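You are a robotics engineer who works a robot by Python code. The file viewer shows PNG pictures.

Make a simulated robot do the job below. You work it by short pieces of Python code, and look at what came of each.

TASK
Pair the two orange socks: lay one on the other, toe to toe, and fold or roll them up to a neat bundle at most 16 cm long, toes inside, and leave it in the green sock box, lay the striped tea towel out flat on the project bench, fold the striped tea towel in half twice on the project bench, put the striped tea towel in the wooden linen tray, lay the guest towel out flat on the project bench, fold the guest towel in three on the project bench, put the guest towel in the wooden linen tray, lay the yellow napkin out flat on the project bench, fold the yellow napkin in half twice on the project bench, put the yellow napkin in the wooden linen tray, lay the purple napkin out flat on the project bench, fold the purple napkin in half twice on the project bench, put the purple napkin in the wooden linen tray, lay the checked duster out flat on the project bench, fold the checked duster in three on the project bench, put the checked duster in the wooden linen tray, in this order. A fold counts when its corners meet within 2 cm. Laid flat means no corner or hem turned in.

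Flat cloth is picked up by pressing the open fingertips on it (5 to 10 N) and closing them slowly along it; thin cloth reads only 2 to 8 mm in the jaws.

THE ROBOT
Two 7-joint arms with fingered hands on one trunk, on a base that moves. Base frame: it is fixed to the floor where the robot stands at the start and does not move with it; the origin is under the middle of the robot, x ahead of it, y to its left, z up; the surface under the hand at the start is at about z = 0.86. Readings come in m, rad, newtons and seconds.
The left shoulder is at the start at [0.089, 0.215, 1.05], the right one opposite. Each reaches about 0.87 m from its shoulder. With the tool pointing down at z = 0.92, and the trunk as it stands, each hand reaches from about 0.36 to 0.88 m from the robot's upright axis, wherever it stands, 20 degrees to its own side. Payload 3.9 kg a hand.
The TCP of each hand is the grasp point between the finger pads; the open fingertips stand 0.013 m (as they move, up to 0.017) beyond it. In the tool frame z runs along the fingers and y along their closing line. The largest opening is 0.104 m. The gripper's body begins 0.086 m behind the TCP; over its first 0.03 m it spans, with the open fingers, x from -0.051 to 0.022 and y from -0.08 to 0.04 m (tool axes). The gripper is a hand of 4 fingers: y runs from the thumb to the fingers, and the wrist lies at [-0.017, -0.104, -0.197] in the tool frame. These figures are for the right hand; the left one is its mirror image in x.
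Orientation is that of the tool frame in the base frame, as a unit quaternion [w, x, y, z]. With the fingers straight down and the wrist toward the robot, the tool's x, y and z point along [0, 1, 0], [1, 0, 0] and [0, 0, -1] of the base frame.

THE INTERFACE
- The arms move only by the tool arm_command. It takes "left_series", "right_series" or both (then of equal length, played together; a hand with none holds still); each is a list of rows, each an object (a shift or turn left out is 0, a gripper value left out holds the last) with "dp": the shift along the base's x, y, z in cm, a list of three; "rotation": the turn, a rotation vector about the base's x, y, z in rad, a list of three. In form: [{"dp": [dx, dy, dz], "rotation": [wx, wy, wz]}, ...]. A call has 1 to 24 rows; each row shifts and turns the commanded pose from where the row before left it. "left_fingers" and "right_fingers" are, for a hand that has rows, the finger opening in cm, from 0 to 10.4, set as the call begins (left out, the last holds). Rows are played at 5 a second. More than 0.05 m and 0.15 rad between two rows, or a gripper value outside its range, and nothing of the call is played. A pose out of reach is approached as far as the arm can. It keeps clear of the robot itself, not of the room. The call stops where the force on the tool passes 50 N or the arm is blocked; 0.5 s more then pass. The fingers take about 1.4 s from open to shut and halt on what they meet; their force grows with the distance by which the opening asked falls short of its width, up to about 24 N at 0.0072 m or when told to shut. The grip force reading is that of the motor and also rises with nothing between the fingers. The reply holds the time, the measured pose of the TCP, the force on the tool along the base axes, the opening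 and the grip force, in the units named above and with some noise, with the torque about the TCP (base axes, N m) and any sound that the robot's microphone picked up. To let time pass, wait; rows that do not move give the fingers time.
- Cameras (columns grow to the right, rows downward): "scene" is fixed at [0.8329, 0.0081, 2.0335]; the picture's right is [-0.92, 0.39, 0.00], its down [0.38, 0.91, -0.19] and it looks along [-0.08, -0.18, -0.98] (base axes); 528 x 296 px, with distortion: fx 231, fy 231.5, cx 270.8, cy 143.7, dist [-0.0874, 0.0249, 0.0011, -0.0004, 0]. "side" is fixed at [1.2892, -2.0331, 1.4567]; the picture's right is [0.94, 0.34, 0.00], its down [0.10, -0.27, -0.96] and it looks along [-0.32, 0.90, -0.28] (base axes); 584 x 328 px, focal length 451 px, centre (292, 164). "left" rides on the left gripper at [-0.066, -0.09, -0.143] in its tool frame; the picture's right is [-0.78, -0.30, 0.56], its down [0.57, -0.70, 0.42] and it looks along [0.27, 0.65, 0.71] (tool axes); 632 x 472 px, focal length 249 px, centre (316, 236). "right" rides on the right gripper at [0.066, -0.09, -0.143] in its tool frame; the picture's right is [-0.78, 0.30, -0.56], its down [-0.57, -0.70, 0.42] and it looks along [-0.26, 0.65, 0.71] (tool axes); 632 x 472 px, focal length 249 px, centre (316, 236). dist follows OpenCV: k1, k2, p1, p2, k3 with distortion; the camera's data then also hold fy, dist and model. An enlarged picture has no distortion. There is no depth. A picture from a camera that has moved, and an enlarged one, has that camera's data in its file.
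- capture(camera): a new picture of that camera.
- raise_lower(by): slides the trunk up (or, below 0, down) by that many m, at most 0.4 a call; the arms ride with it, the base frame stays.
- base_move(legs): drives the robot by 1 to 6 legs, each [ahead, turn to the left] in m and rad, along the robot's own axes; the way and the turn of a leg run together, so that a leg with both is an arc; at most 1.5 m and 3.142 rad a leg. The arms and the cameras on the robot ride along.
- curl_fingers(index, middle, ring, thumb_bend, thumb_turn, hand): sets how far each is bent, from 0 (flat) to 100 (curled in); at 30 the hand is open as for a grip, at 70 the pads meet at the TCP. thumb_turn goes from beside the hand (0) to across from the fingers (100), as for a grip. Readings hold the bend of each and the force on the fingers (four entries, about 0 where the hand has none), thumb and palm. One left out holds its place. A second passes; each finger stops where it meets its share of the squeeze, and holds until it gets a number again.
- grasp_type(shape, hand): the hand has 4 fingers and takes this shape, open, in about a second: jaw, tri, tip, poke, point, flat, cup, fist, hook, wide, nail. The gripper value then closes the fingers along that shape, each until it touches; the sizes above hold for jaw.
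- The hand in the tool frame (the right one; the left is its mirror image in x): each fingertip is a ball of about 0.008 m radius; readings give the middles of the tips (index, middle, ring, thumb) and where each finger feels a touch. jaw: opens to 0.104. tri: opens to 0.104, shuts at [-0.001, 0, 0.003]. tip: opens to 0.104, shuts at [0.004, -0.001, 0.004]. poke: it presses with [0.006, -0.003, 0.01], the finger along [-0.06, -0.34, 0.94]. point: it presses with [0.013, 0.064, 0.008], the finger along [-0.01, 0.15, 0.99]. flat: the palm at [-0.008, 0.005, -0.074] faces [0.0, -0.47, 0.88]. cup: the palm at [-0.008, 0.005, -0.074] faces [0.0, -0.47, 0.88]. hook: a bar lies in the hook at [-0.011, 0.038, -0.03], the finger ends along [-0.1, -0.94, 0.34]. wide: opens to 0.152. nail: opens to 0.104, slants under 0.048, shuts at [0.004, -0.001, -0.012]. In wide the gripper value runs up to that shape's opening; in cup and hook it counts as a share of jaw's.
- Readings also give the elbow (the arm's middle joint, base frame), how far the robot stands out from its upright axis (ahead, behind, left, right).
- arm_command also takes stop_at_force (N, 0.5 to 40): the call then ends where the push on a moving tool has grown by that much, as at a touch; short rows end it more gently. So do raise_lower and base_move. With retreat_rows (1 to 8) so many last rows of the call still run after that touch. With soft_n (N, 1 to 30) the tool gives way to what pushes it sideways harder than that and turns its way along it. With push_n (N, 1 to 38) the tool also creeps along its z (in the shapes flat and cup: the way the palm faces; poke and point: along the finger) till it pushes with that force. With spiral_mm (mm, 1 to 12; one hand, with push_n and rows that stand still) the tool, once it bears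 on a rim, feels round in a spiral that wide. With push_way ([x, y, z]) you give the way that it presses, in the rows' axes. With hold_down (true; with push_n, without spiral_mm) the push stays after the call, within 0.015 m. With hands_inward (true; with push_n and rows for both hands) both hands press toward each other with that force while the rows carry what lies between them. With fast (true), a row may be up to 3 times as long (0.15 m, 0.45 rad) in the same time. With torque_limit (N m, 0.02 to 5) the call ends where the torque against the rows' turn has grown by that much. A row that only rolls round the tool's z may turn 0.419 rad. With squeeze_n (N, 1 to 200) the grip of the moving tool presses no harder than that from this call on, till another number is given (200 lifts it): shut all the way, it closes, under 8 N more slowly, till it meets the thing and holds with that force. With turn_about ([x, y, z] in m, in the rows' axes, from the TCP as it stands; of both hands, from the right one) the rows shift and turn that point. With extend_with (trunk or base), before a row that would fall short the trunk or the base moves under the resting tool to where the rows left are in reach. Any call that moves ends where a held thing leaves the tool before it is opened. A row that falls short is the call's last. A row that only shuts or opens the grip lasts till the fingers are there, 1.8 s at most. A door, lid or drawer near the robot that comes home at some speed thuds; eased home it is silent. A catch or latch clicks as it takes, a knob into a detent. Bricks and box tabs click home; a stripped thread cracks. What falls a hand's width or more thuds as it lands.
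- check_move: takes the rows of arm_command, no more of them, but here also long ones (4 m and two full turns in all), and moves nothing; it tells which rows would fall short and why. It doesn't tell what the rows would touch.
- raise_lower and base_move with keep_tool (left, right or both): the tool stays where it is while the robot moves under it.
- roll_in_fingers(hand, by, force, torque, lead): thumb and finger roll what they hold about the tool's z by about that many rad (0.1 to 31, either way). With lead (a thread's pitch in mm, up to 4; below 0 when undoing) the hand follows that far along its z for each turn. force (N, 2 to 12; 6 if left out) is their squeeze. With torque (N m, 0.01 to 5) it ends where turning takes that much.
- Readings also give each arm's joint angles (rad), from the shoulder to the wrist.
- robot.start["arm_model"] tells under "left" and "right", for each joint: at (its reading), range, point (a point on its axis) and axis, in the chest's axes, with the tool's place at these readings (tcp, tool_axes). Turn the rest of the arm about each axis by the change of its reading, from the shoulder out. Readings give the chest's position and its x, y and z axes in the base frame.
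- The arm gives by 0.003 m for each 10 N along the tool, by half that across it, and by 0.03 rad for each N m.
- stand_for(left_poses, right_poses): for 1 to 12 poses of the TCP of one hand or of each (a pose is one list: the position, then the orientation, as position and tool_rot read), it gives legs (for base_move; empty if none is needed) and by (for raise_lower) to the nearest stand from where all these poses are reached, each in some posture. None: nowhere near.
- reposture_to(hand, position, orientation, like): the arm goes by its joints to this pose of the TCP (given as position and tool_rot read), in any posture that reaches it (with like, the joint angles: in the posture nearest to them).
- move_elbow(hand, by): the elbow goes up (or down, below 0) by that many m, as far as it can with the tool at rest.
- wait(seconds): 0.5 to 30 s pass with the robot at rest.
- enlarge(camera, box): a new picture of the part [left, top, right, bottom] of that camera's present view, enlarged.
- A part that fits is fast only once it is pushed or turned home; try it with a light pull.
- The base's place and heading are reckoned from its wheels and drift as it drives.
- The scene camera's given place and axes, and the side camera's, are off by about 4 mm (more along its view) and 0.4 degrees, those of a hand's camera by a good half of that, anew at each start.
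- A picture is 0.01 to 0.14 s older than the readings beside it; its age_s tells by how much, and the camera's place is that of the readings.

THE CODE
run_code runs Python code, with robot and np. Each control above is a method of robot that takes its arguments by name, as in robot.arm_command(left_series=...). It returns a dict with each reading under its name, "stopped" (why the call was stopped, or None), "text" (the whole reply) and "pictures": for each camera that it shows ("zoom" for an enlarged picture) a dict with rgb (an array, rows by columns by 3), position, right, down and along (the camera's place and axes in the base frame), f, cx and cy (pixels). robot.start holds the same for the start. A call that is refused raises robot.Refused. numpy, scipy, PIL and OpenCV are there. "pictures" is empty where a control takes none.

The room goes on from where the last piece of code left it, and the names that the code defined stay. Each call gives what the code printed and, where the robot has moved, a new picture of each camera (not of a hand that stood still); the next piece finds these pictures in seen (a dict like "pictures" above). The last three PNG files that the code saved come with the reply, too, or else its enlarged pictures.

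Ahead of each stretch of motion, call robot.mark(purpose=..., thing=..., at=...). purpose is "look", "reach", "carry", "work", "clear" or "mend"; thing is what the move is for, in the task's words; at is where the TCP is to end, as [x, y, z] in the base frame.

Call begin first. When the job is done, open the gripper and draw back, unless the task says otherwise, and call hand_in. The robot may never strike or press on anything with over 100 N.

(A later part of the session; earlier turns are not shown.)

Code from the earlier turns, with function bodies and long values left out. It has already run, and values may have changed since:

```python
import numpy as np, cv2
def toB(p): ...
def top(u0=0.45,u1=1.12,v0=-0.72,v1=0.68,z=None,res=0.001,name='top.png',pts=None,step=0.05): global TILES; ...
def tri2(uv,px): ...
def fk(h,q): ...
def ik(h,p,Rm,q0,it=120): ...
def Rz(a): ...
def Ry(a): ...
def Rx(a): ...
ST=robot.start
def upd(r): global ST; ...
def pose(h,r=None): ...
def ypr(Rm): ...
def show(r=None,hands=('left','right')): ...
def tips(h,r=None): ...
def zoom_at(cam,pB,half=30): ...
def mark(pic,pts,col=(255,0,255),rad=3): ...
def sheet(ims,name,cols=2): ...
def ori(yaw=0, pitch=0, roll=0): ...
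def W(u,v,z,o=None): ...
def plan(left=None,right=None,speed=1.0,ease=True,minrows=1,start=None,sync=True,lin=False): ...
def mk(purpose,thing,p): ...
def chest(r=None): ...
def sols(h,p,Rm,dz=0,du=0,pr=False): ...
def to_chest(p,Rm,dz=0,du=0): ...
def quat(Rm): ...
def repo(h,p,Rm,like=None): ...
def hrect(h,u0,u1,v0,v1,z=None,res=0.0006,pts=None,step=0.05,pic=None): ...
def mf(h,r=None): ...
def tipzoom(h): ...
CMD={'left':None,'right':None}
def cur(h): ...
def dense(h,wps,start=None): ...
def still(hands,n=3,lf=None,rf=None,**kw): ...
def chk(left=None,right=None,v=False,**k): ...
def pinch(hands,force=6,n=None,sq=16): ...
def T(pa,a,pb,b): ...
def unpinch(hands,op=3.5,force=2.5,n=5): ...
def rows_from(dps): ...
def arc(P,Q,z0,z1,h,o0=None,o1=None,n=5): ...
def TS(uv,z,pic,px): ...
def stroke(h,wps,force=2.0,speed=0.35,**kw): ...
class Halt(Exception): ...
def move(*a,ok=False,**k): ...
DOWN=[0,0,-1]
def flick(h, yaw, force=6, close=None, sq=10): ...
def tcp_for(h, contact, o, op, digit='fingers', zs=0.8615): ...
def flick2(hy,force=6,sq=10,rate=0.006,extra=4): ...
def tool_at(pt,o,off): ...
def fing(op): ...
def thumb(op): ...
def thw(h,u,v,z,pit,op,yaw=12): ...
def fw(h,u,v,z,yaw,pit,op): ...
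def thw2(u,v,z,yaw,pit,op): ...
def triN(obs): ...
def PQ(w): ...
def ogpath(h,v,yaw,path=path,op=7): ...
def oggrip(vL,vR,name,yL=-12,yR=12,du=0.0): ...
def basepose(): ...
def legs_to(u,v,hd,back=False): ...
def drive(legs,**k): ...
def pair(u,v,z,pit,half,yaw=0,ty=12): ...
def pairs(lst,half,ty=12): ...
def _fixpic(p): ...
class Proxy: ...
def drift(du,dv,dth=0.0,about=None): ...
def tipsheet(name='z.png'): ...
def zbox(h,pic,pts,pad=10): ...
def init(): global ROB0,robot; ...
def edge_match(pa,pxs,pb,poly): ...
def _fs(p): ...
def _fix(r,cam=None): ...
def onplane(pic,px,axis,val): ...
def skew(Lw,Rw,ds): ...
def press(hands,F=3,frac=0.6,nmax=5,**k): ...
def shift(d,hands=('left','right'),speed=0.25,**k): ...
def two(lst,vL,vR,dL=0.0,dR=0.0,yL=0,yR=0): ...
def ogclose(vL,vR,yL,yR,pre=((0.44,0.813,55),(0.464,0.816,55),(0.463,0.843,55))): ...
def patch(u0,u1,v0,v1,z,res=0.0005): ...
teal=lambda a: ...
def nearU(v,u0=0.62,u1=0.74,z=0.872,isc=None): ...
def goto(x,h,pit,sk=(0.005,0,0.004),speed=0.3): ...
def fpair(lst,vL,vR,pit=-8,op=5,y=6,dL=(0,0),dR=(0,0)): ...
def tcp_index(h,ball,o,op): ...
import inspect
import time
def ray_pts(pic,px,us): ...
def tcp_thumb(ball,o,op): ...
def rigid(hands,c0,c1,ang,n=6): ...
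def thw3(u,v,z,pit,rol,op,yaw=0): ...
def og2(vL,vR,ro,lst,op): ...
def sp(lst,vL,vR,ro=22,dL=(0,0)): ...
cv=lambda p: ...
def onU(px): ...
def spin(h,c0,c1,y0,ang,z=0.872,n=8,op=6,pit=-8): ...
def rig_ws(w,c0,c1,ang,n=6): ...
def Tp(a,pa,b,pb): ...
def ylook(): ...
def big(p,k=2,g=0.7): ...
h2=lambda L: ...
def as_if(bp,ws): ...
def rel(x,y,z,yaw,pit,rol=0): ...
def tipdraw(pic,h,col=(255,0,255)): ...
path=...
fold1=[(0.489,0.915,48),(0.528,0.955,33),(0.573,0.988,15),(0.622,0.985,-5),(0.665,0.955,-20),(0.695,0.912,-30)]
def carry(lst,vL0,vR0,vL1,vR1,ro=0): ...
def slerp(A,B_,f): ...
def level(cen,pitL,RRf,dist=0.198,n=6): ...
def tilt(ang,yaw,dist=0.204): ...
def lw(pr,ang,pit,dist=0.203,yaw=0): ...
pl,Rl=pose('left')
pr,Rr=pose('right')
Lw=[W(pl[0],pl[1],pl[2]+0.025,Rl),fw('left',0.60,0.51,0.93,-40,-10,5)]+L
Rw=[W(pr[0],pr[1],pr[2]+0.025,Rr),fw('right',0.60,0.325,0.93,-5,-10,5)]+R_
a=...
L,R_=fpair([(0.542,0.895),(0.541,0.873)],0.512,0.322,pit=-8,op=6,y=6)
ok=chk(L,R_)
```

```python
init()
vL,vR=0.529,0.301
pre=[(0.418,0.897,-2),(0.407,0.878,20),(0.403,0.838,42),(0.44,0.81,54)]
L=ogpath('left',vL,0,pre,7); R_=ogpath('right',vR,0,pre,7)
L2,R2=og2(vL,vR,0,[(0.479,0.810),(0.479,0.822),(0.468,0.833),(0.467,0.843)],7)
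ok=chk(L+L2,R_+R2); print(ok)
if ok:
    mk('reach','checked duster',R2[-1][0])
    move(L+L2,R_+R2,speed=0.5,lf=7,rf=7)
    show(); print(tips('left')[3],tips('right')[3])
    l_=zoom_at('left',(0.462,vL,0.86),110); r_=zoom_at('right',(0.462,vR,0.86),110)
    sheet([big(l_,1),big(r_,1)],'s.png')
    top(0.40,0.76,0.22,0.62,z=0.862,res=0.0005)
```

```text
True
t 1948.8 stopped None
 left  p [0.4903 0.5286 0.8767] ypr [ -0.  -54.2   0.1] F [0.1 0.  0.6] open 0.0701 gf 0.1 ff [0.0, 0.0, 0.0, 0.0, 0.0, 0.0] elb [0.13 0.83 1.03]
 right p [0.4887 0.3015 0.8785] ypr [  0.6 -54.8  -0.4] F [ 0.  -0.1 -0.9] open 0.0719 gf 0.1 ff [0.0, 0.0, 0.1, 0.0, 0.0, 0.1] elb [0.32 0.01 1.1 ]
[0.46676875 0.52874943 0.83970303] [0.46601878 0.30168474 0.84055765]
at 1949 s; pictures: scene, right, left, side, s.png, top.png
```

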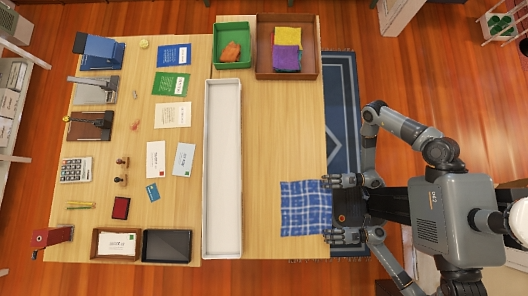

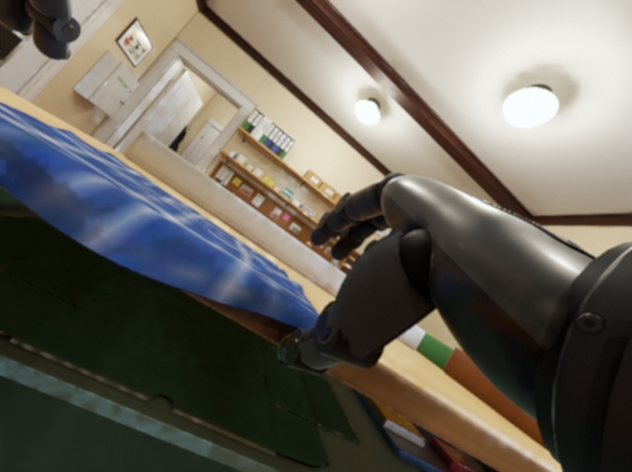

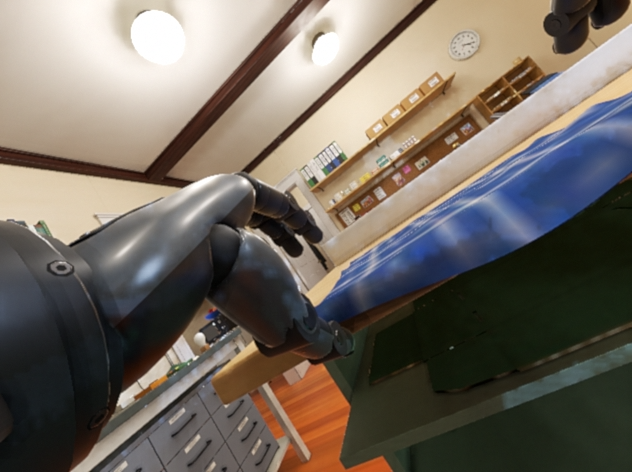

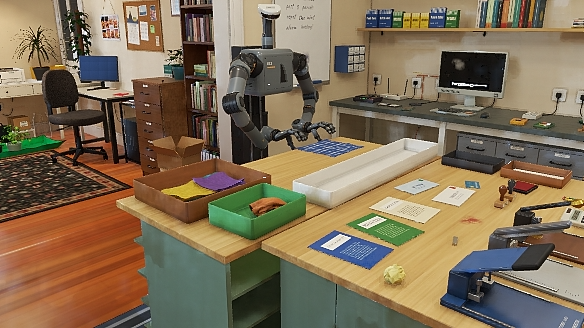

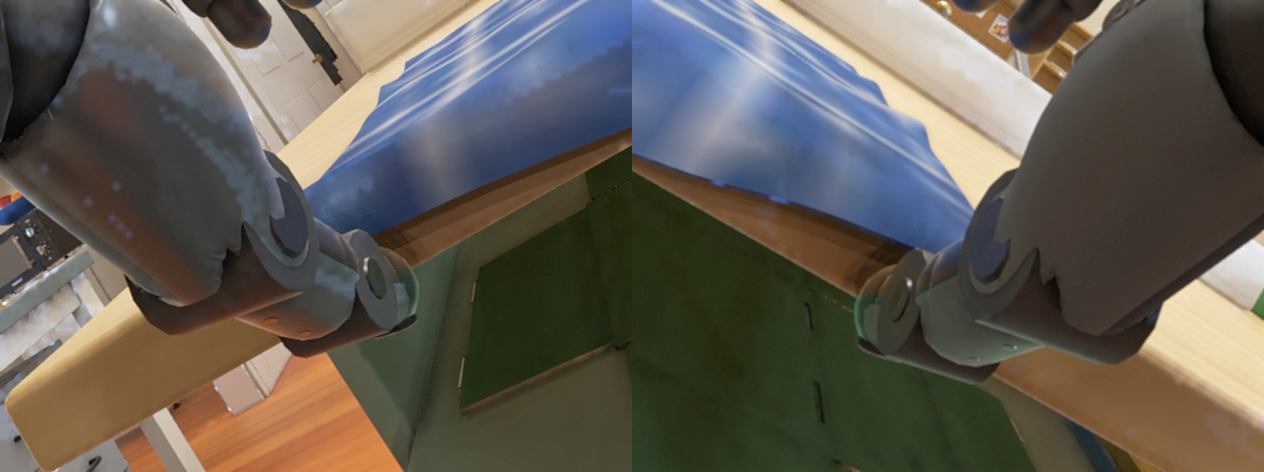

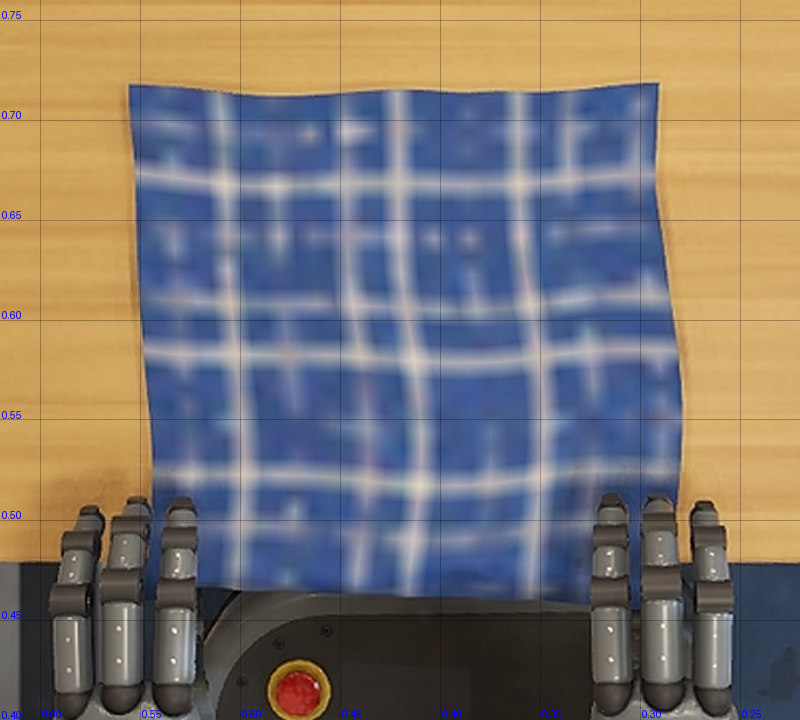

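```python
init()
L,R_=og2(vL,vR,0,[(0.466,0.859)],3.5)
move(L,R_,speed=0.3,lf=3.5,rf=3.5,minrows=3)
L,R_=og2(vL,vR,0,[(0.470,0.874)],0)
move(L,R_,speed=0.3,lf=0,rf=0,hold=6,minrows=3,squeeze_n=18)
if min(ST['left_gripper_force'],ST['right_gripper_force'])<15: still(['left','right'],3)
show()
l_=zoom_at('left',pose('left')[0],90); r_=zoom_at('right',pose('right')[0],90)
sheet([big(l_,1),big(r_,1)],'s.png')
top(0.40,0.76,0.22,0.62,z=0.862,res=0.0005)
```

```text
t 1952.3 stopped None
 left  p [0.4726 0.5304 0.8841] ypr [ -0.1 -55.3   0. ] F [ 0.1 -0.3  0.1] open 0.0 gf 18.4 ff [0.0, 0.0, 0.0, 0.0, 0.0, 0.0] elb [0.12 0.83 1.04]
 right p [0.4723 0.3027 0.8845] ypr [  0.1 -55.   -0.4] F [ 0.4 -0.7  0.3] open 0.0 gf 18.0 ff [0.0, 0.0, 0.0, 0.1, 0.0, 0.0] elb [0.29 0.   1.09]
at 1952 s; pictures: scene, right, left, side, s.png, top.png
```

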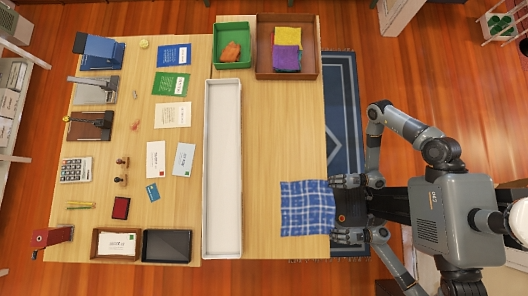

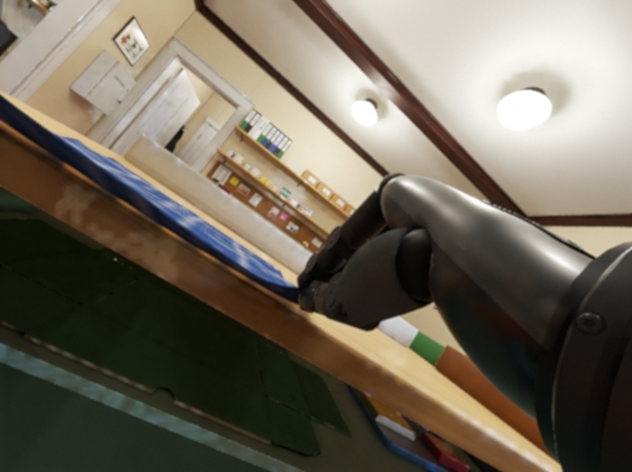

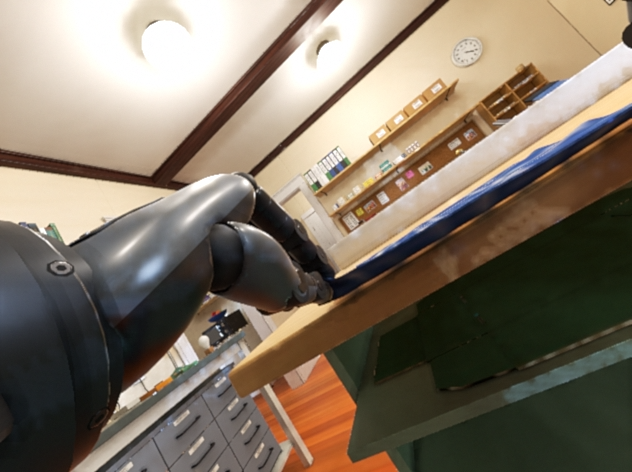

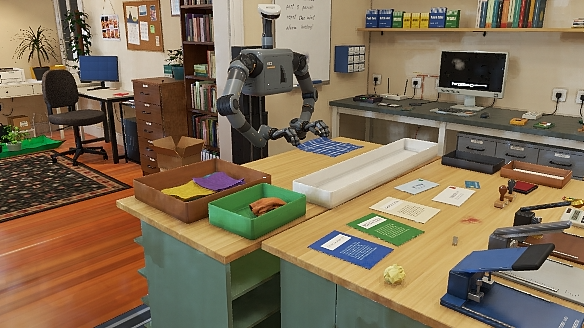

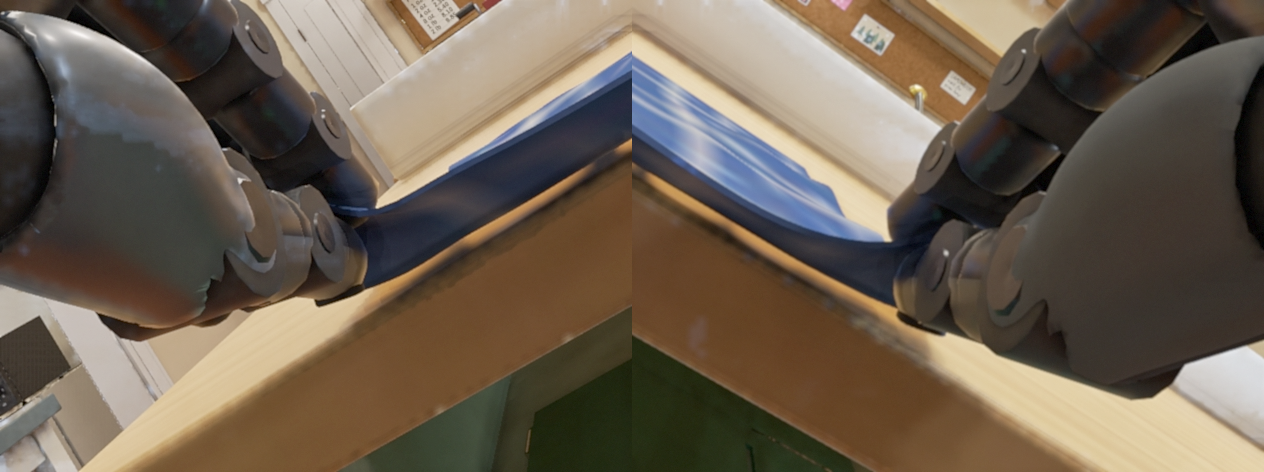

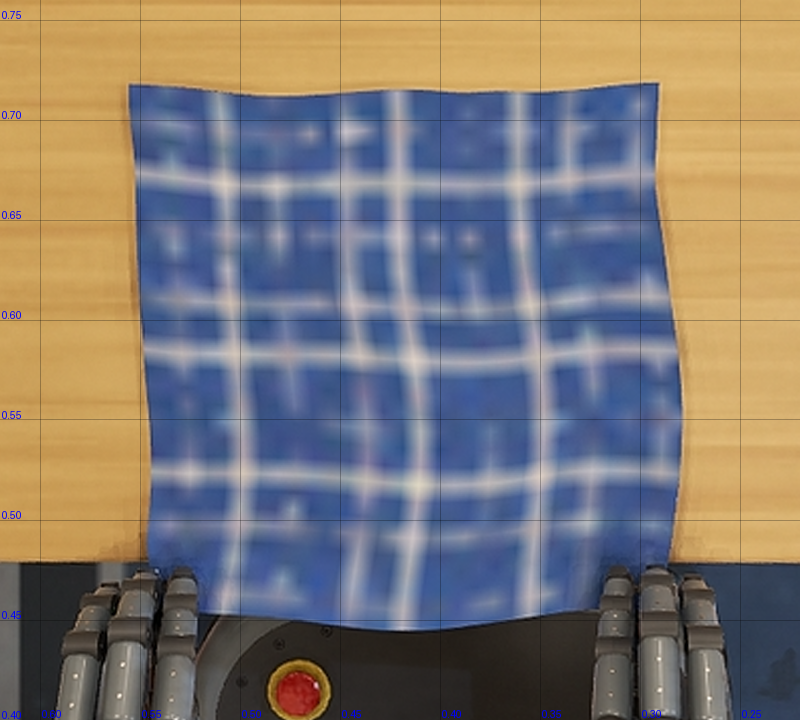

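```python
init()
fold3=[(0.490,0.908,43),(0.514,0.926,26),(0.543,0.932,7),(0.572,0.924,-13),(0.594,0.906,-29),(0.604,0.891,-39)]
L,R_=two(fold3,0.533,0.304)
ok=chk(L,R_); print(ok)
if ok:
    mk('work','checked duster',R_[-1][0])
    move(L,R_,speed=0.5)
    show()
    top(0.44,0.80,0.22,0.62,z=0.866,res=0.0005)
    a=zoom_at('side',(0.62,0.40,0.87),45); big(a,2).save('a.png')
```

```text
True
t 1959.1 stopped None
 left  p [0.6044 0.5351 0.8918] ypr [-0.1 38.6 -0.3] F [-0.5 -0.2  0.6] open 0.0 gf 17.5 ff [0.1, 0.0, 0.0, 0.0, 0.1, 0.0] elb [0.35 0.72 1.04]
 right p [0.6032 0.3047 0.89  ] ypr [ 0.1 38.9  0.4] F [0.8 0.3 0.1] open 0.0 gf 18.3 ff [0.0, 0.0, 0.0, 0.0, 0.1, 0.1] elb [0.42 0.05 1.22]
at 1959 s; pictures: scene, right, left, side, top.png, a.png
```

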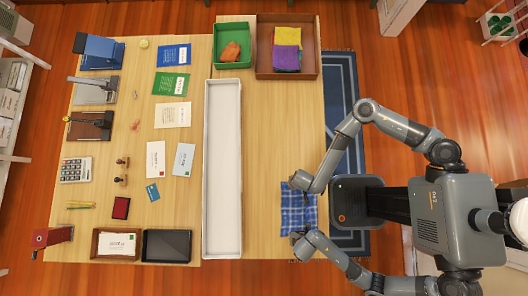

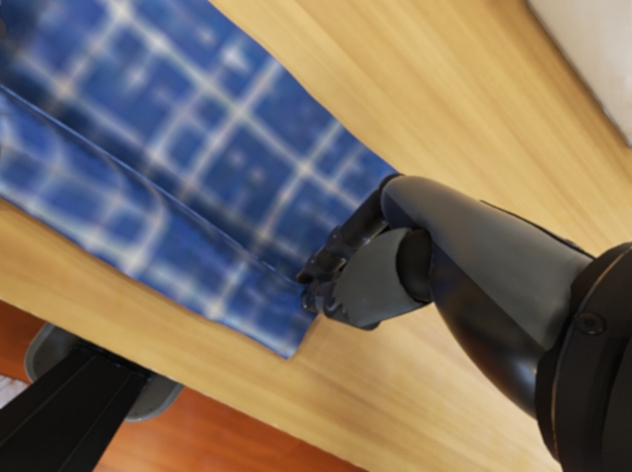

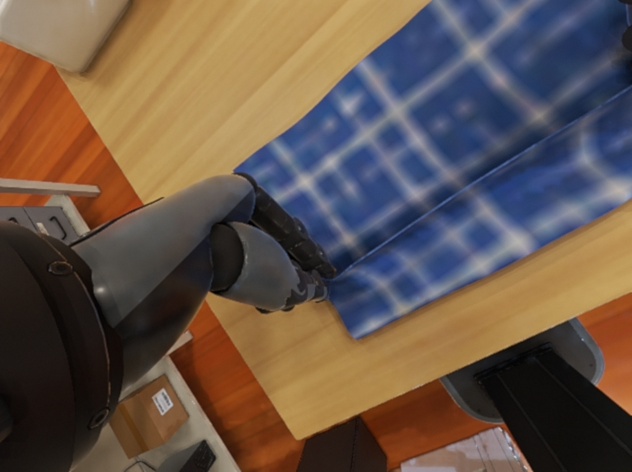

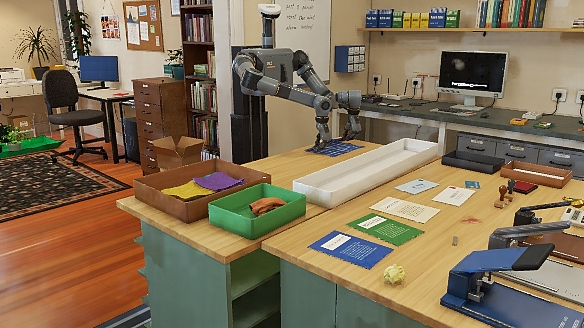

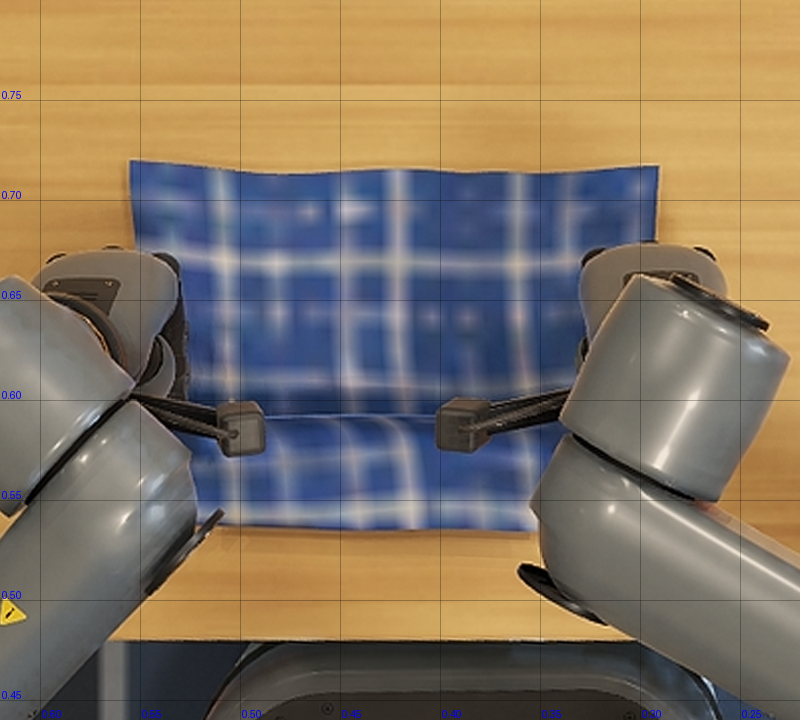

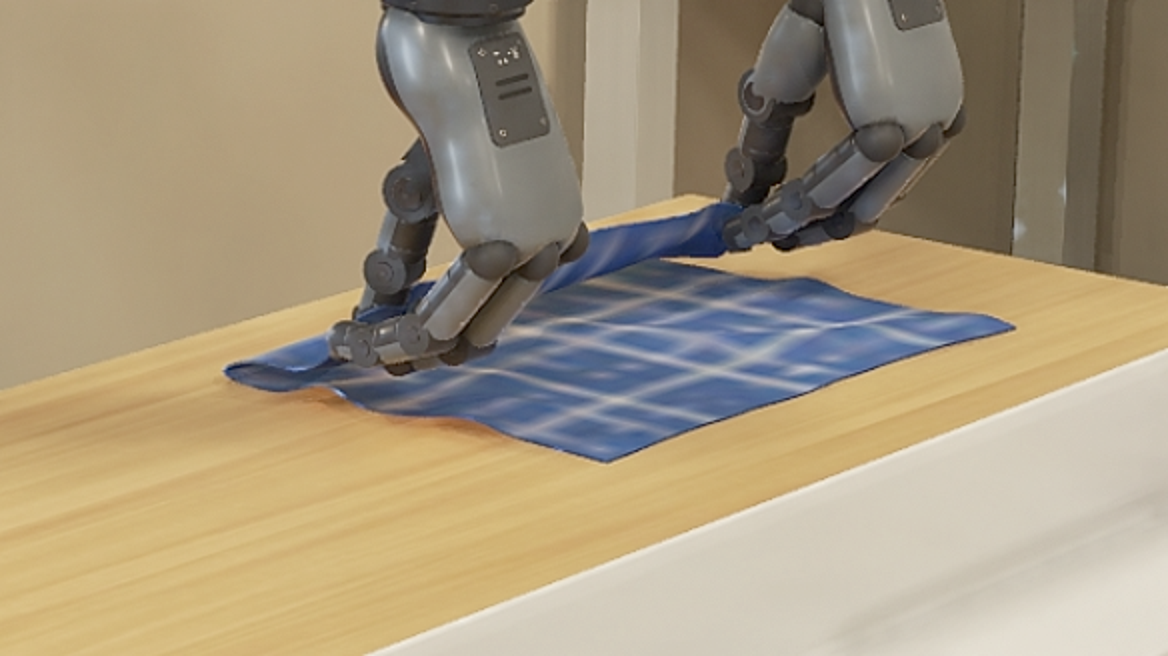

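```python
init()
print('crease R',onplane(seen['right'],(289,358),2,0.868),'L',onplane(seen['left'],(355,339),2,0.868))
L,R_=two([(0.613,0.895,-45)],0.5345,0.3035)
ok=chk(L,R_); print(ok)
if ok:
    move(L,R_,speed=0.3)
    show()
    r_=robot.capture(camera='right')['pictures']['right']; l_=robot.capture(camera='left')['pictures']['left']
    top(0.44,0.80,0.22,0.62,z=0.866,res=0.0005)
    a=zoom_at('side',(0.60,0.40,0.87),36); big(a,2).save('a.png')
```

```text
crease R [0.534 0.281 0.868] L [0.541 0.547 0.868]
True
t 1960.2 stopped None
 left  p [0.6132 0.5334 0.8965] ypr [-0.1 45.4 -0.4] F [ 0.1 -0.5 -0.1] open 0.0 gf 18.3 ff [0.1, 0.0, 0.1, 0.0, 0.0, 0.0] elb [0.37 0.7  1.05]
 right p [0.613  0.3023 0.8939] ypr [-0.4 44.5 -0. ] F [ 0.5  0.7 -0.2] open 0.0 gf 17.9 ff [0.0, 0.1, 0.0, 0.1, 0.0, 0.0] elb [0.43 0.06 1.22]
at 1960 s; pictures: scene, right, left, side, top.png, a.png
```

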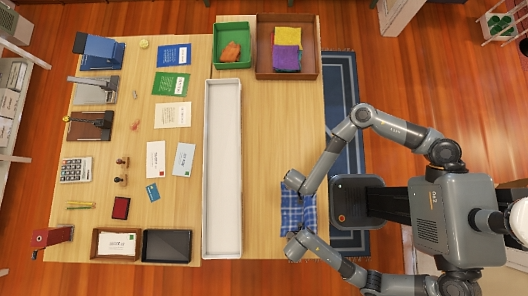

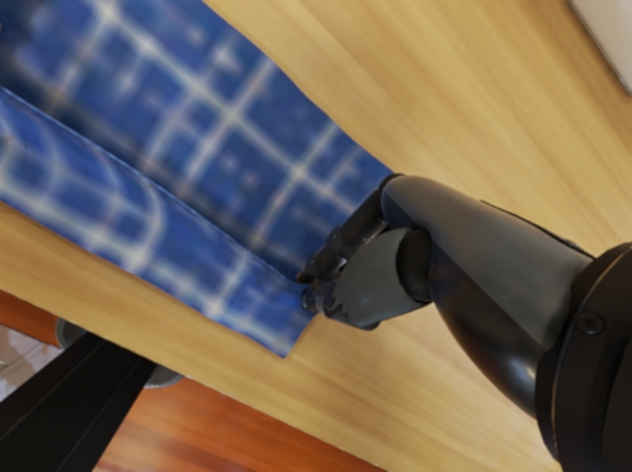

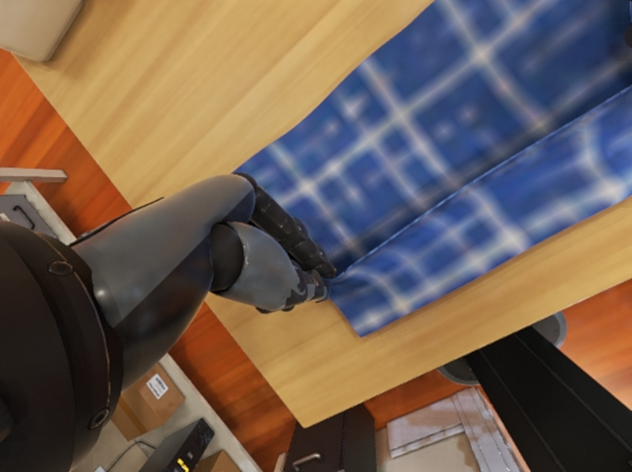

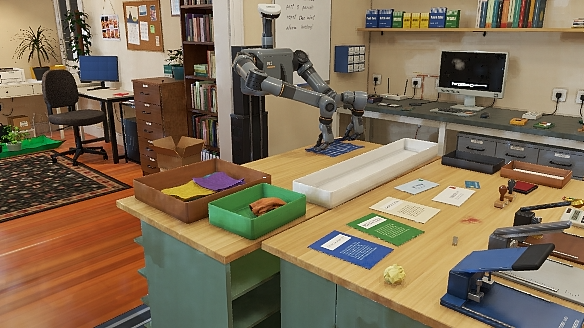

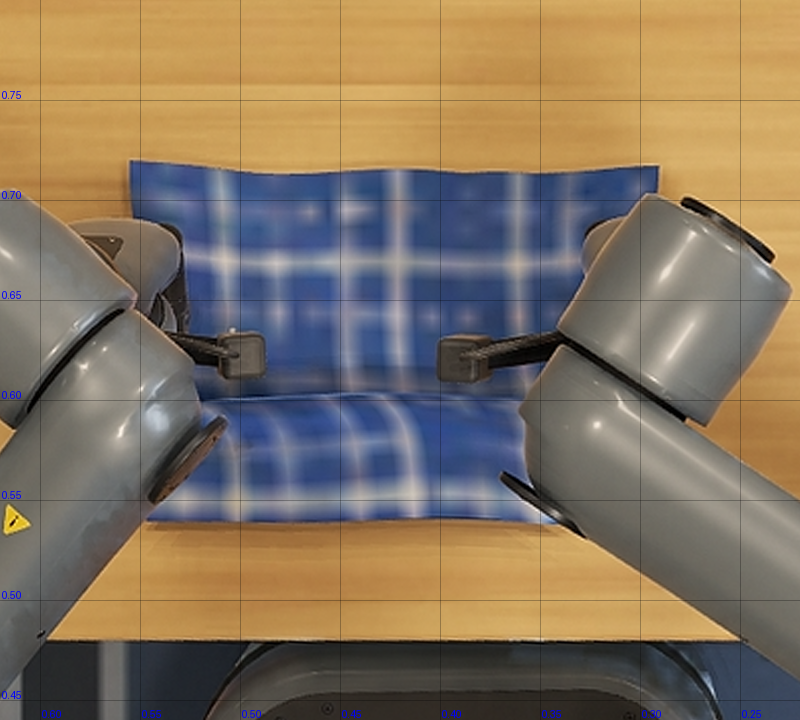

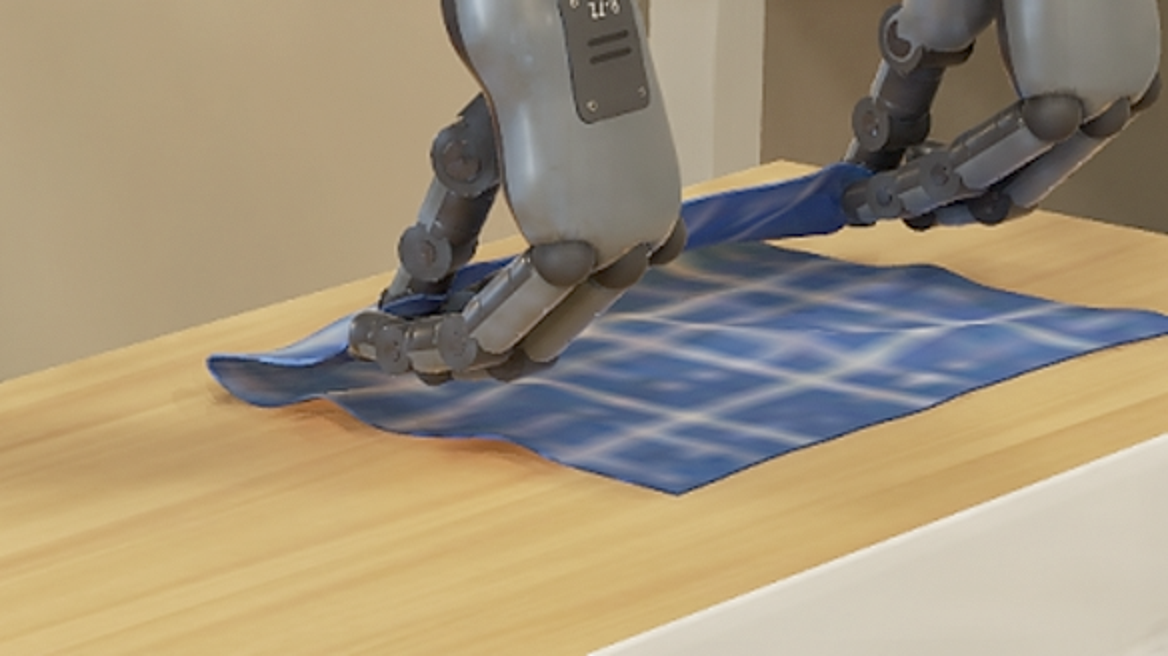

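```python
init()
mk('clear','checked duster',(0.66,0.304,0.95))
L,R_=two([(0.613,0.904,-45)],0.5345,0.3035)
move(L,R_,speed=0.3,lf=2.2,rf=2.2,minrows=2,hold=2)
L,R_=two([(0.635,0.906,-43),(0.655,0.915,-38),(0.665,0.95,-25)],0.5345,0.3035)
if chk(L,R_):
    move(L,R_,speed=0.5)
time.sleep(1)
show()
top(0.44,0.80,0.22,0.62,z=0.866,res=0.0005)
a=zoom_at('side',(0.60,0.40,0.87),36); big(a,2).save('a.png')
```

```text
t 1963.0 stopped None
 left  p [0.6644 0.5343 0.9481] ypr [-0.2 24.7 -0. ] F [-0.4  0.2 -0.2] open 0.0231 gf 0.1 ff [0.0, 0.0, 0.1, 0.0, 0.0, 0.0] elb [0.37 0.73 1.06]
 right p [0.6623 0.3034 0.9496] ypr [ 0.3 25.2 -0.1] F [-0.9  0.5 -0.7] open 0.0241 gf 0.0 ff [0.0, 0.0, 0.0, 0.0, 0.0, 0.1] elb [0.42 0.04 1.25]
at 1963 s; pictures: scene, right, left, side, top.png, a.png
```

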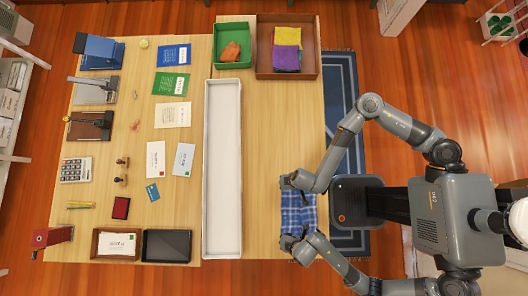

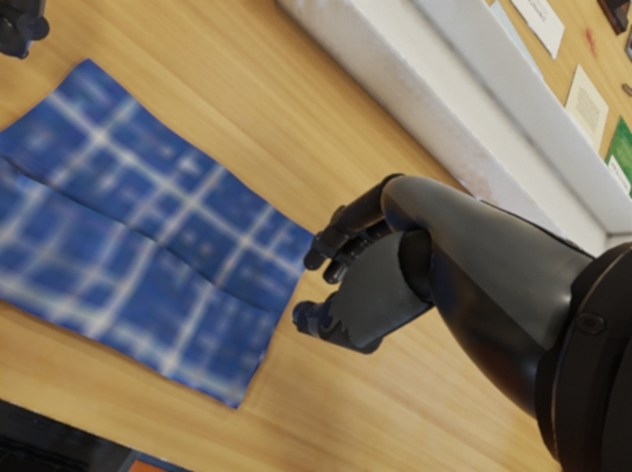

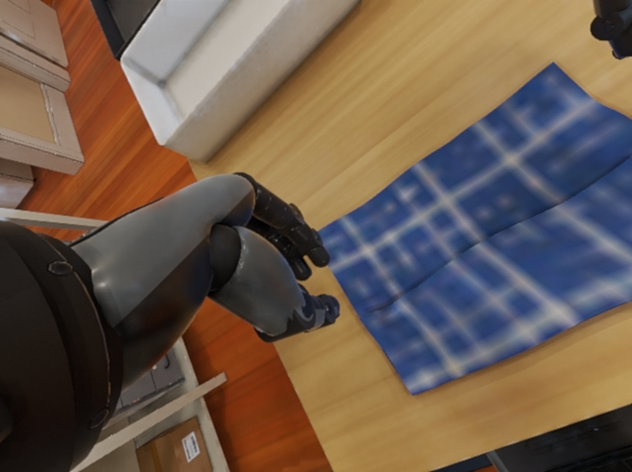

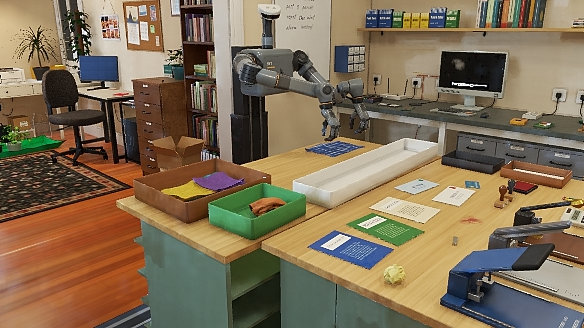

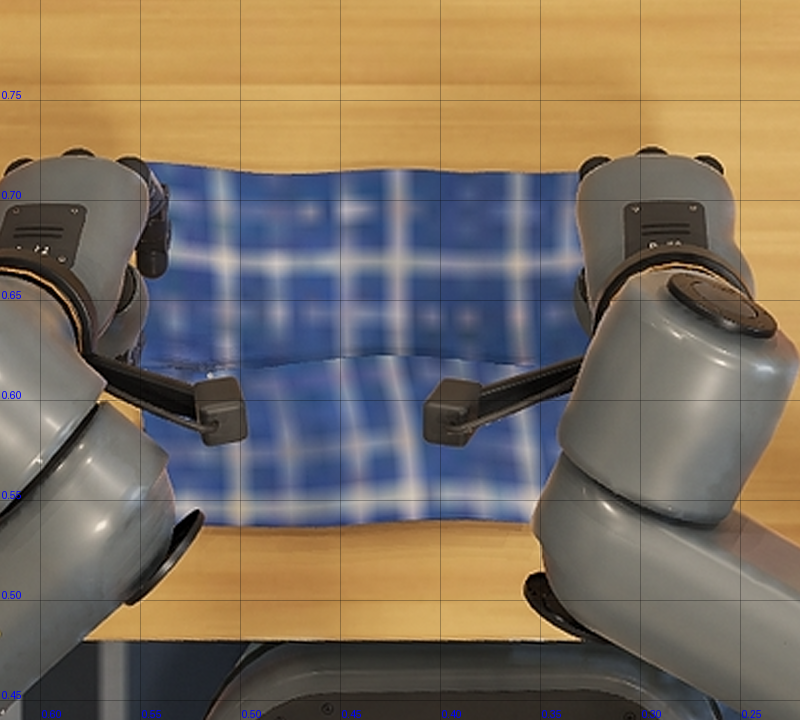

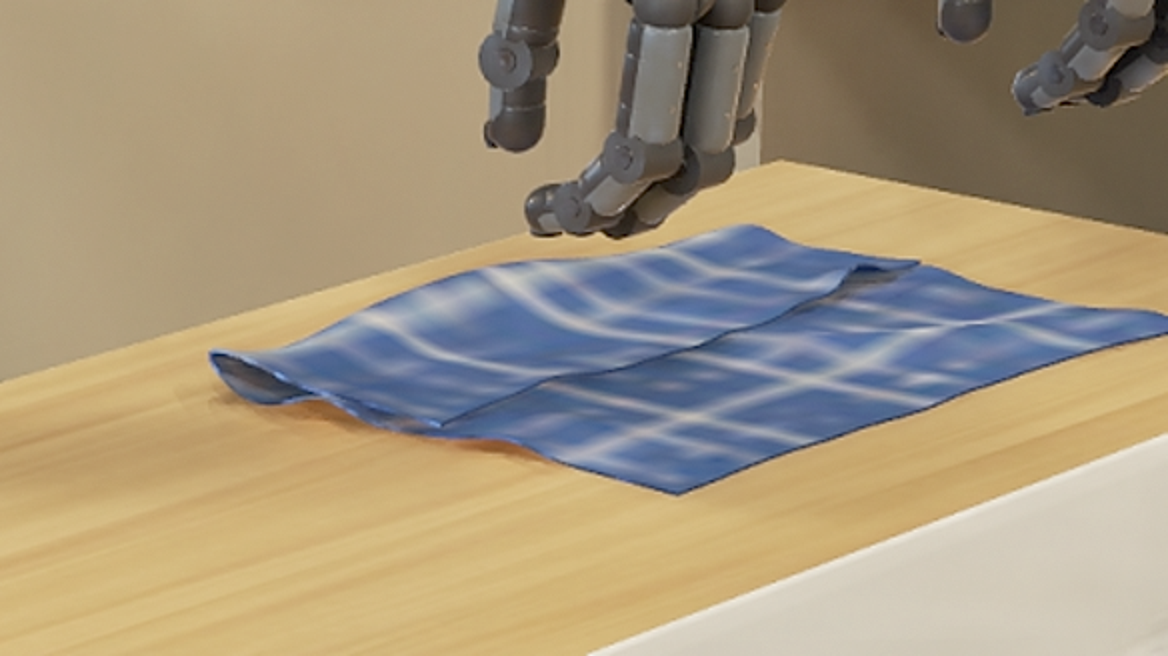

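```python
init()
r_=zoom_at('right',(0.61,0.30,0.868),110); l_=zoom_at('left',(0.61,0.54,0.868),110)
big(r_,2).save('r.png'); big(l_,2).save('l.png')
print('side R corner',onplane(a,(220,213),2,0.867),'L',onplane(a,(459,131),2,0.872))
```

```text
side R corner [0.625 0.29  0.867] L [0.623 0.538 0.872]
at 1963 s; pictures: r.png, l.png
```

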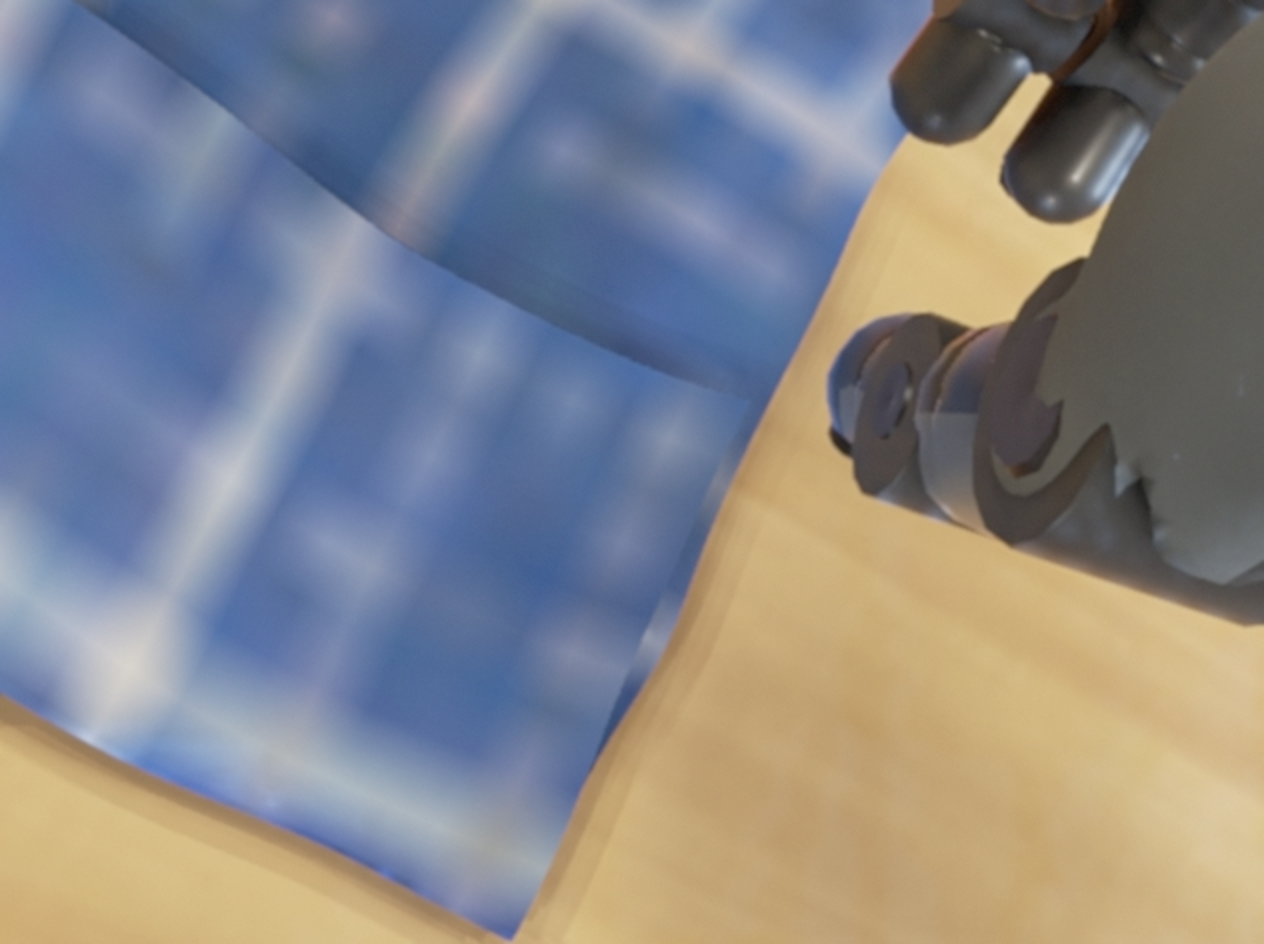

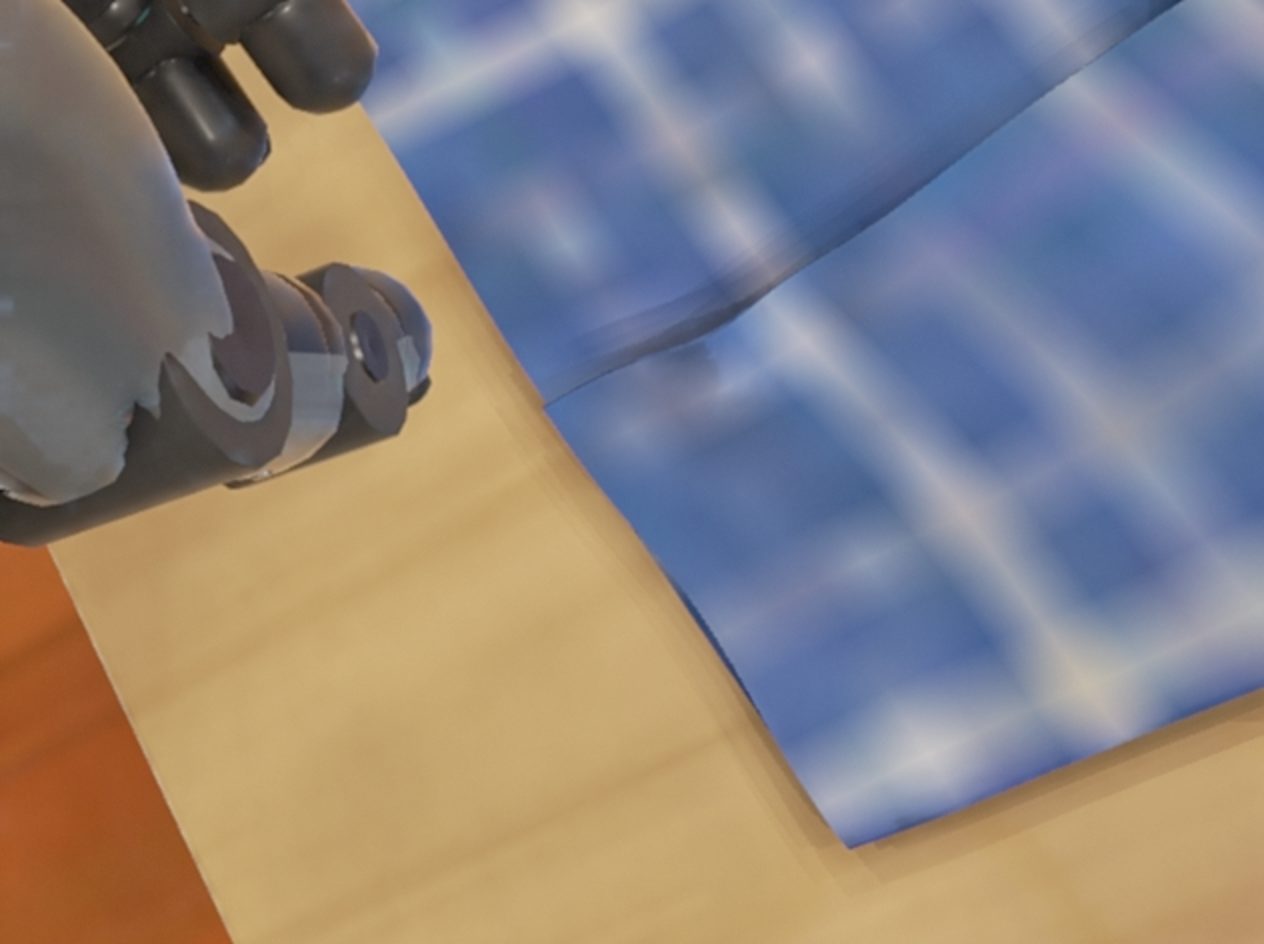

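```python
init()
print('R corner',T(r_,(375,200),a,(220,213)),'crease',T(r_,(257,470),a,(105,177)))
print('L corner',T(l_,(272.5,202),a,(459,131)),'crease',T(l_,(424,424),a,(375,112)))
def rig_from(w0,c0,c1,ang,n):
    p,R=w0; ws=[]
    for i in range(1,n+1):
        f=i/n; Q=Rz(ang*f); c=np.array([*(np.array(c0)*(1-f)+np.array(c1)*f),0.0]); d=p-np.array([*c0,0.0])
        ws.append(W(*(c+Q@d),Q@R))
    return ws
for yl,yr in [(55,115),(45,105),(60,125),(40,120)]:
    l0=fw('left',0.578,0.425,0.872,yl,-13,4); r0=fw('right',0.685,0.41,0.870,yr,-13,4)
    L=[fw('left',0.60,0.49,0.93,yl/2,-18,4),fw('left',0.578,0.43,0.90,yl,-13,4),l0]+rig_from(l0,(0.63,0.42),(0.63,0.42),-180,8)
    R_=[fw('right',0.68,0.35,0.93,yr/2,-18,4),fw('right',0.685,0.405,0.90,yr,-13,4),r0]+rig_from(r0,(0.63,0.42),(0.63,0.42),-180,8)
    print(yl,yr,chk(L,R_))
```

```text
R corner (array([0.628, 0.288, 0.868]), np.float64(0.0033)) crease (array([0.544, 0.278, 0.877]), np.float64(0.003))
L corner (array([0.624, 0.543, 0.872]), np.float64(0.0073)) crease (array([0.552, 0.541, 0.872]), np.float64(0.0013))
55 115 True
45 105 True
60 125 True
40 120 True
at 1963 s; pictures: scene, side
```

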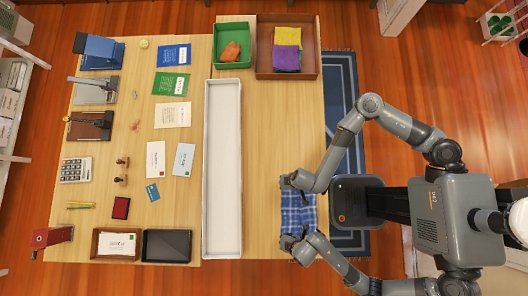

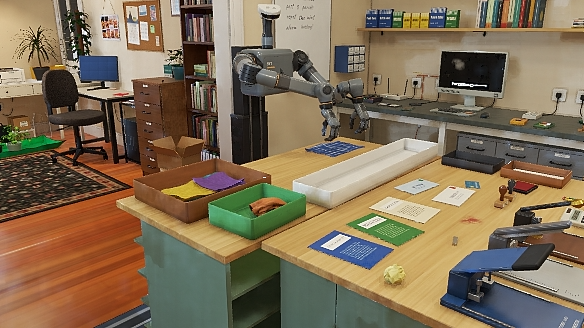

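```python
init()
yl,yr=58,122
l0=fw('left',0.573,0.419,0.876,yl,-14,4); r0=fw('right',0.688,0.419,0.873,yr,-14,4)
L=[fw('left',0.62,0.50,0.94,yl/2,-18,4),fw('left',0.573,0.424,0.91,yl,-14,4),l0]
R_=[fw('right',0.68,0.34,0.94,yr/2,-18,4),fw('right',0.688,0.412,0.91,yr,-14,4),r0]
ok=chk(L+rig_from(l0,(0.63,0.419),(0.635,0.42),-180,8),R_+rig_from(r0,(0.63,0.419),(0.635,0.42),-180,8)); print(ok)
if ok:
    mk('reach','checked duster',r0[0])
    move(L,R_,speed=0.6,lf=4,rf=4)
    show()
    press(['left','right'],3.5)
    a=zoom_at('side',(0.62,0.40,0.92),50); big(a,2).save('a.png')
    L,R_=rigid(['left','right'],(0.63,0.419),(0.635,0.42),-180,n=8)
    print(chk(L,R_))
```

```text
True
t 1970.1 stopped None
 left  p [0.5585 0.3961 0.888 ] ypr [58.  14.1  0.1] F [-0.4  0.4  0.4] open 0.0408 gf 0.0 ff [0.1, 0.0, 0.0, 0.0, 0.0, 0.1] elb [0.41 0.69 1.1 ]
 right p [0.7021 0.3964 0.8848] ypr [121.9  14.    0.2] F [ 0.5 -0.4 -1.6] open 0.0406 gf 0.0 ff [0.1, 0.0, 0.0, 0.0, 0.0, 0.0] elb [0.46 0.18 1.19]
press [([0.5595, 0.3952, 0.882], 3.7), ([0.7015, 0.3976, 0.8793], 4.4)]
True
at 1973 s; pictures: scene, right, left, side, a.png
```

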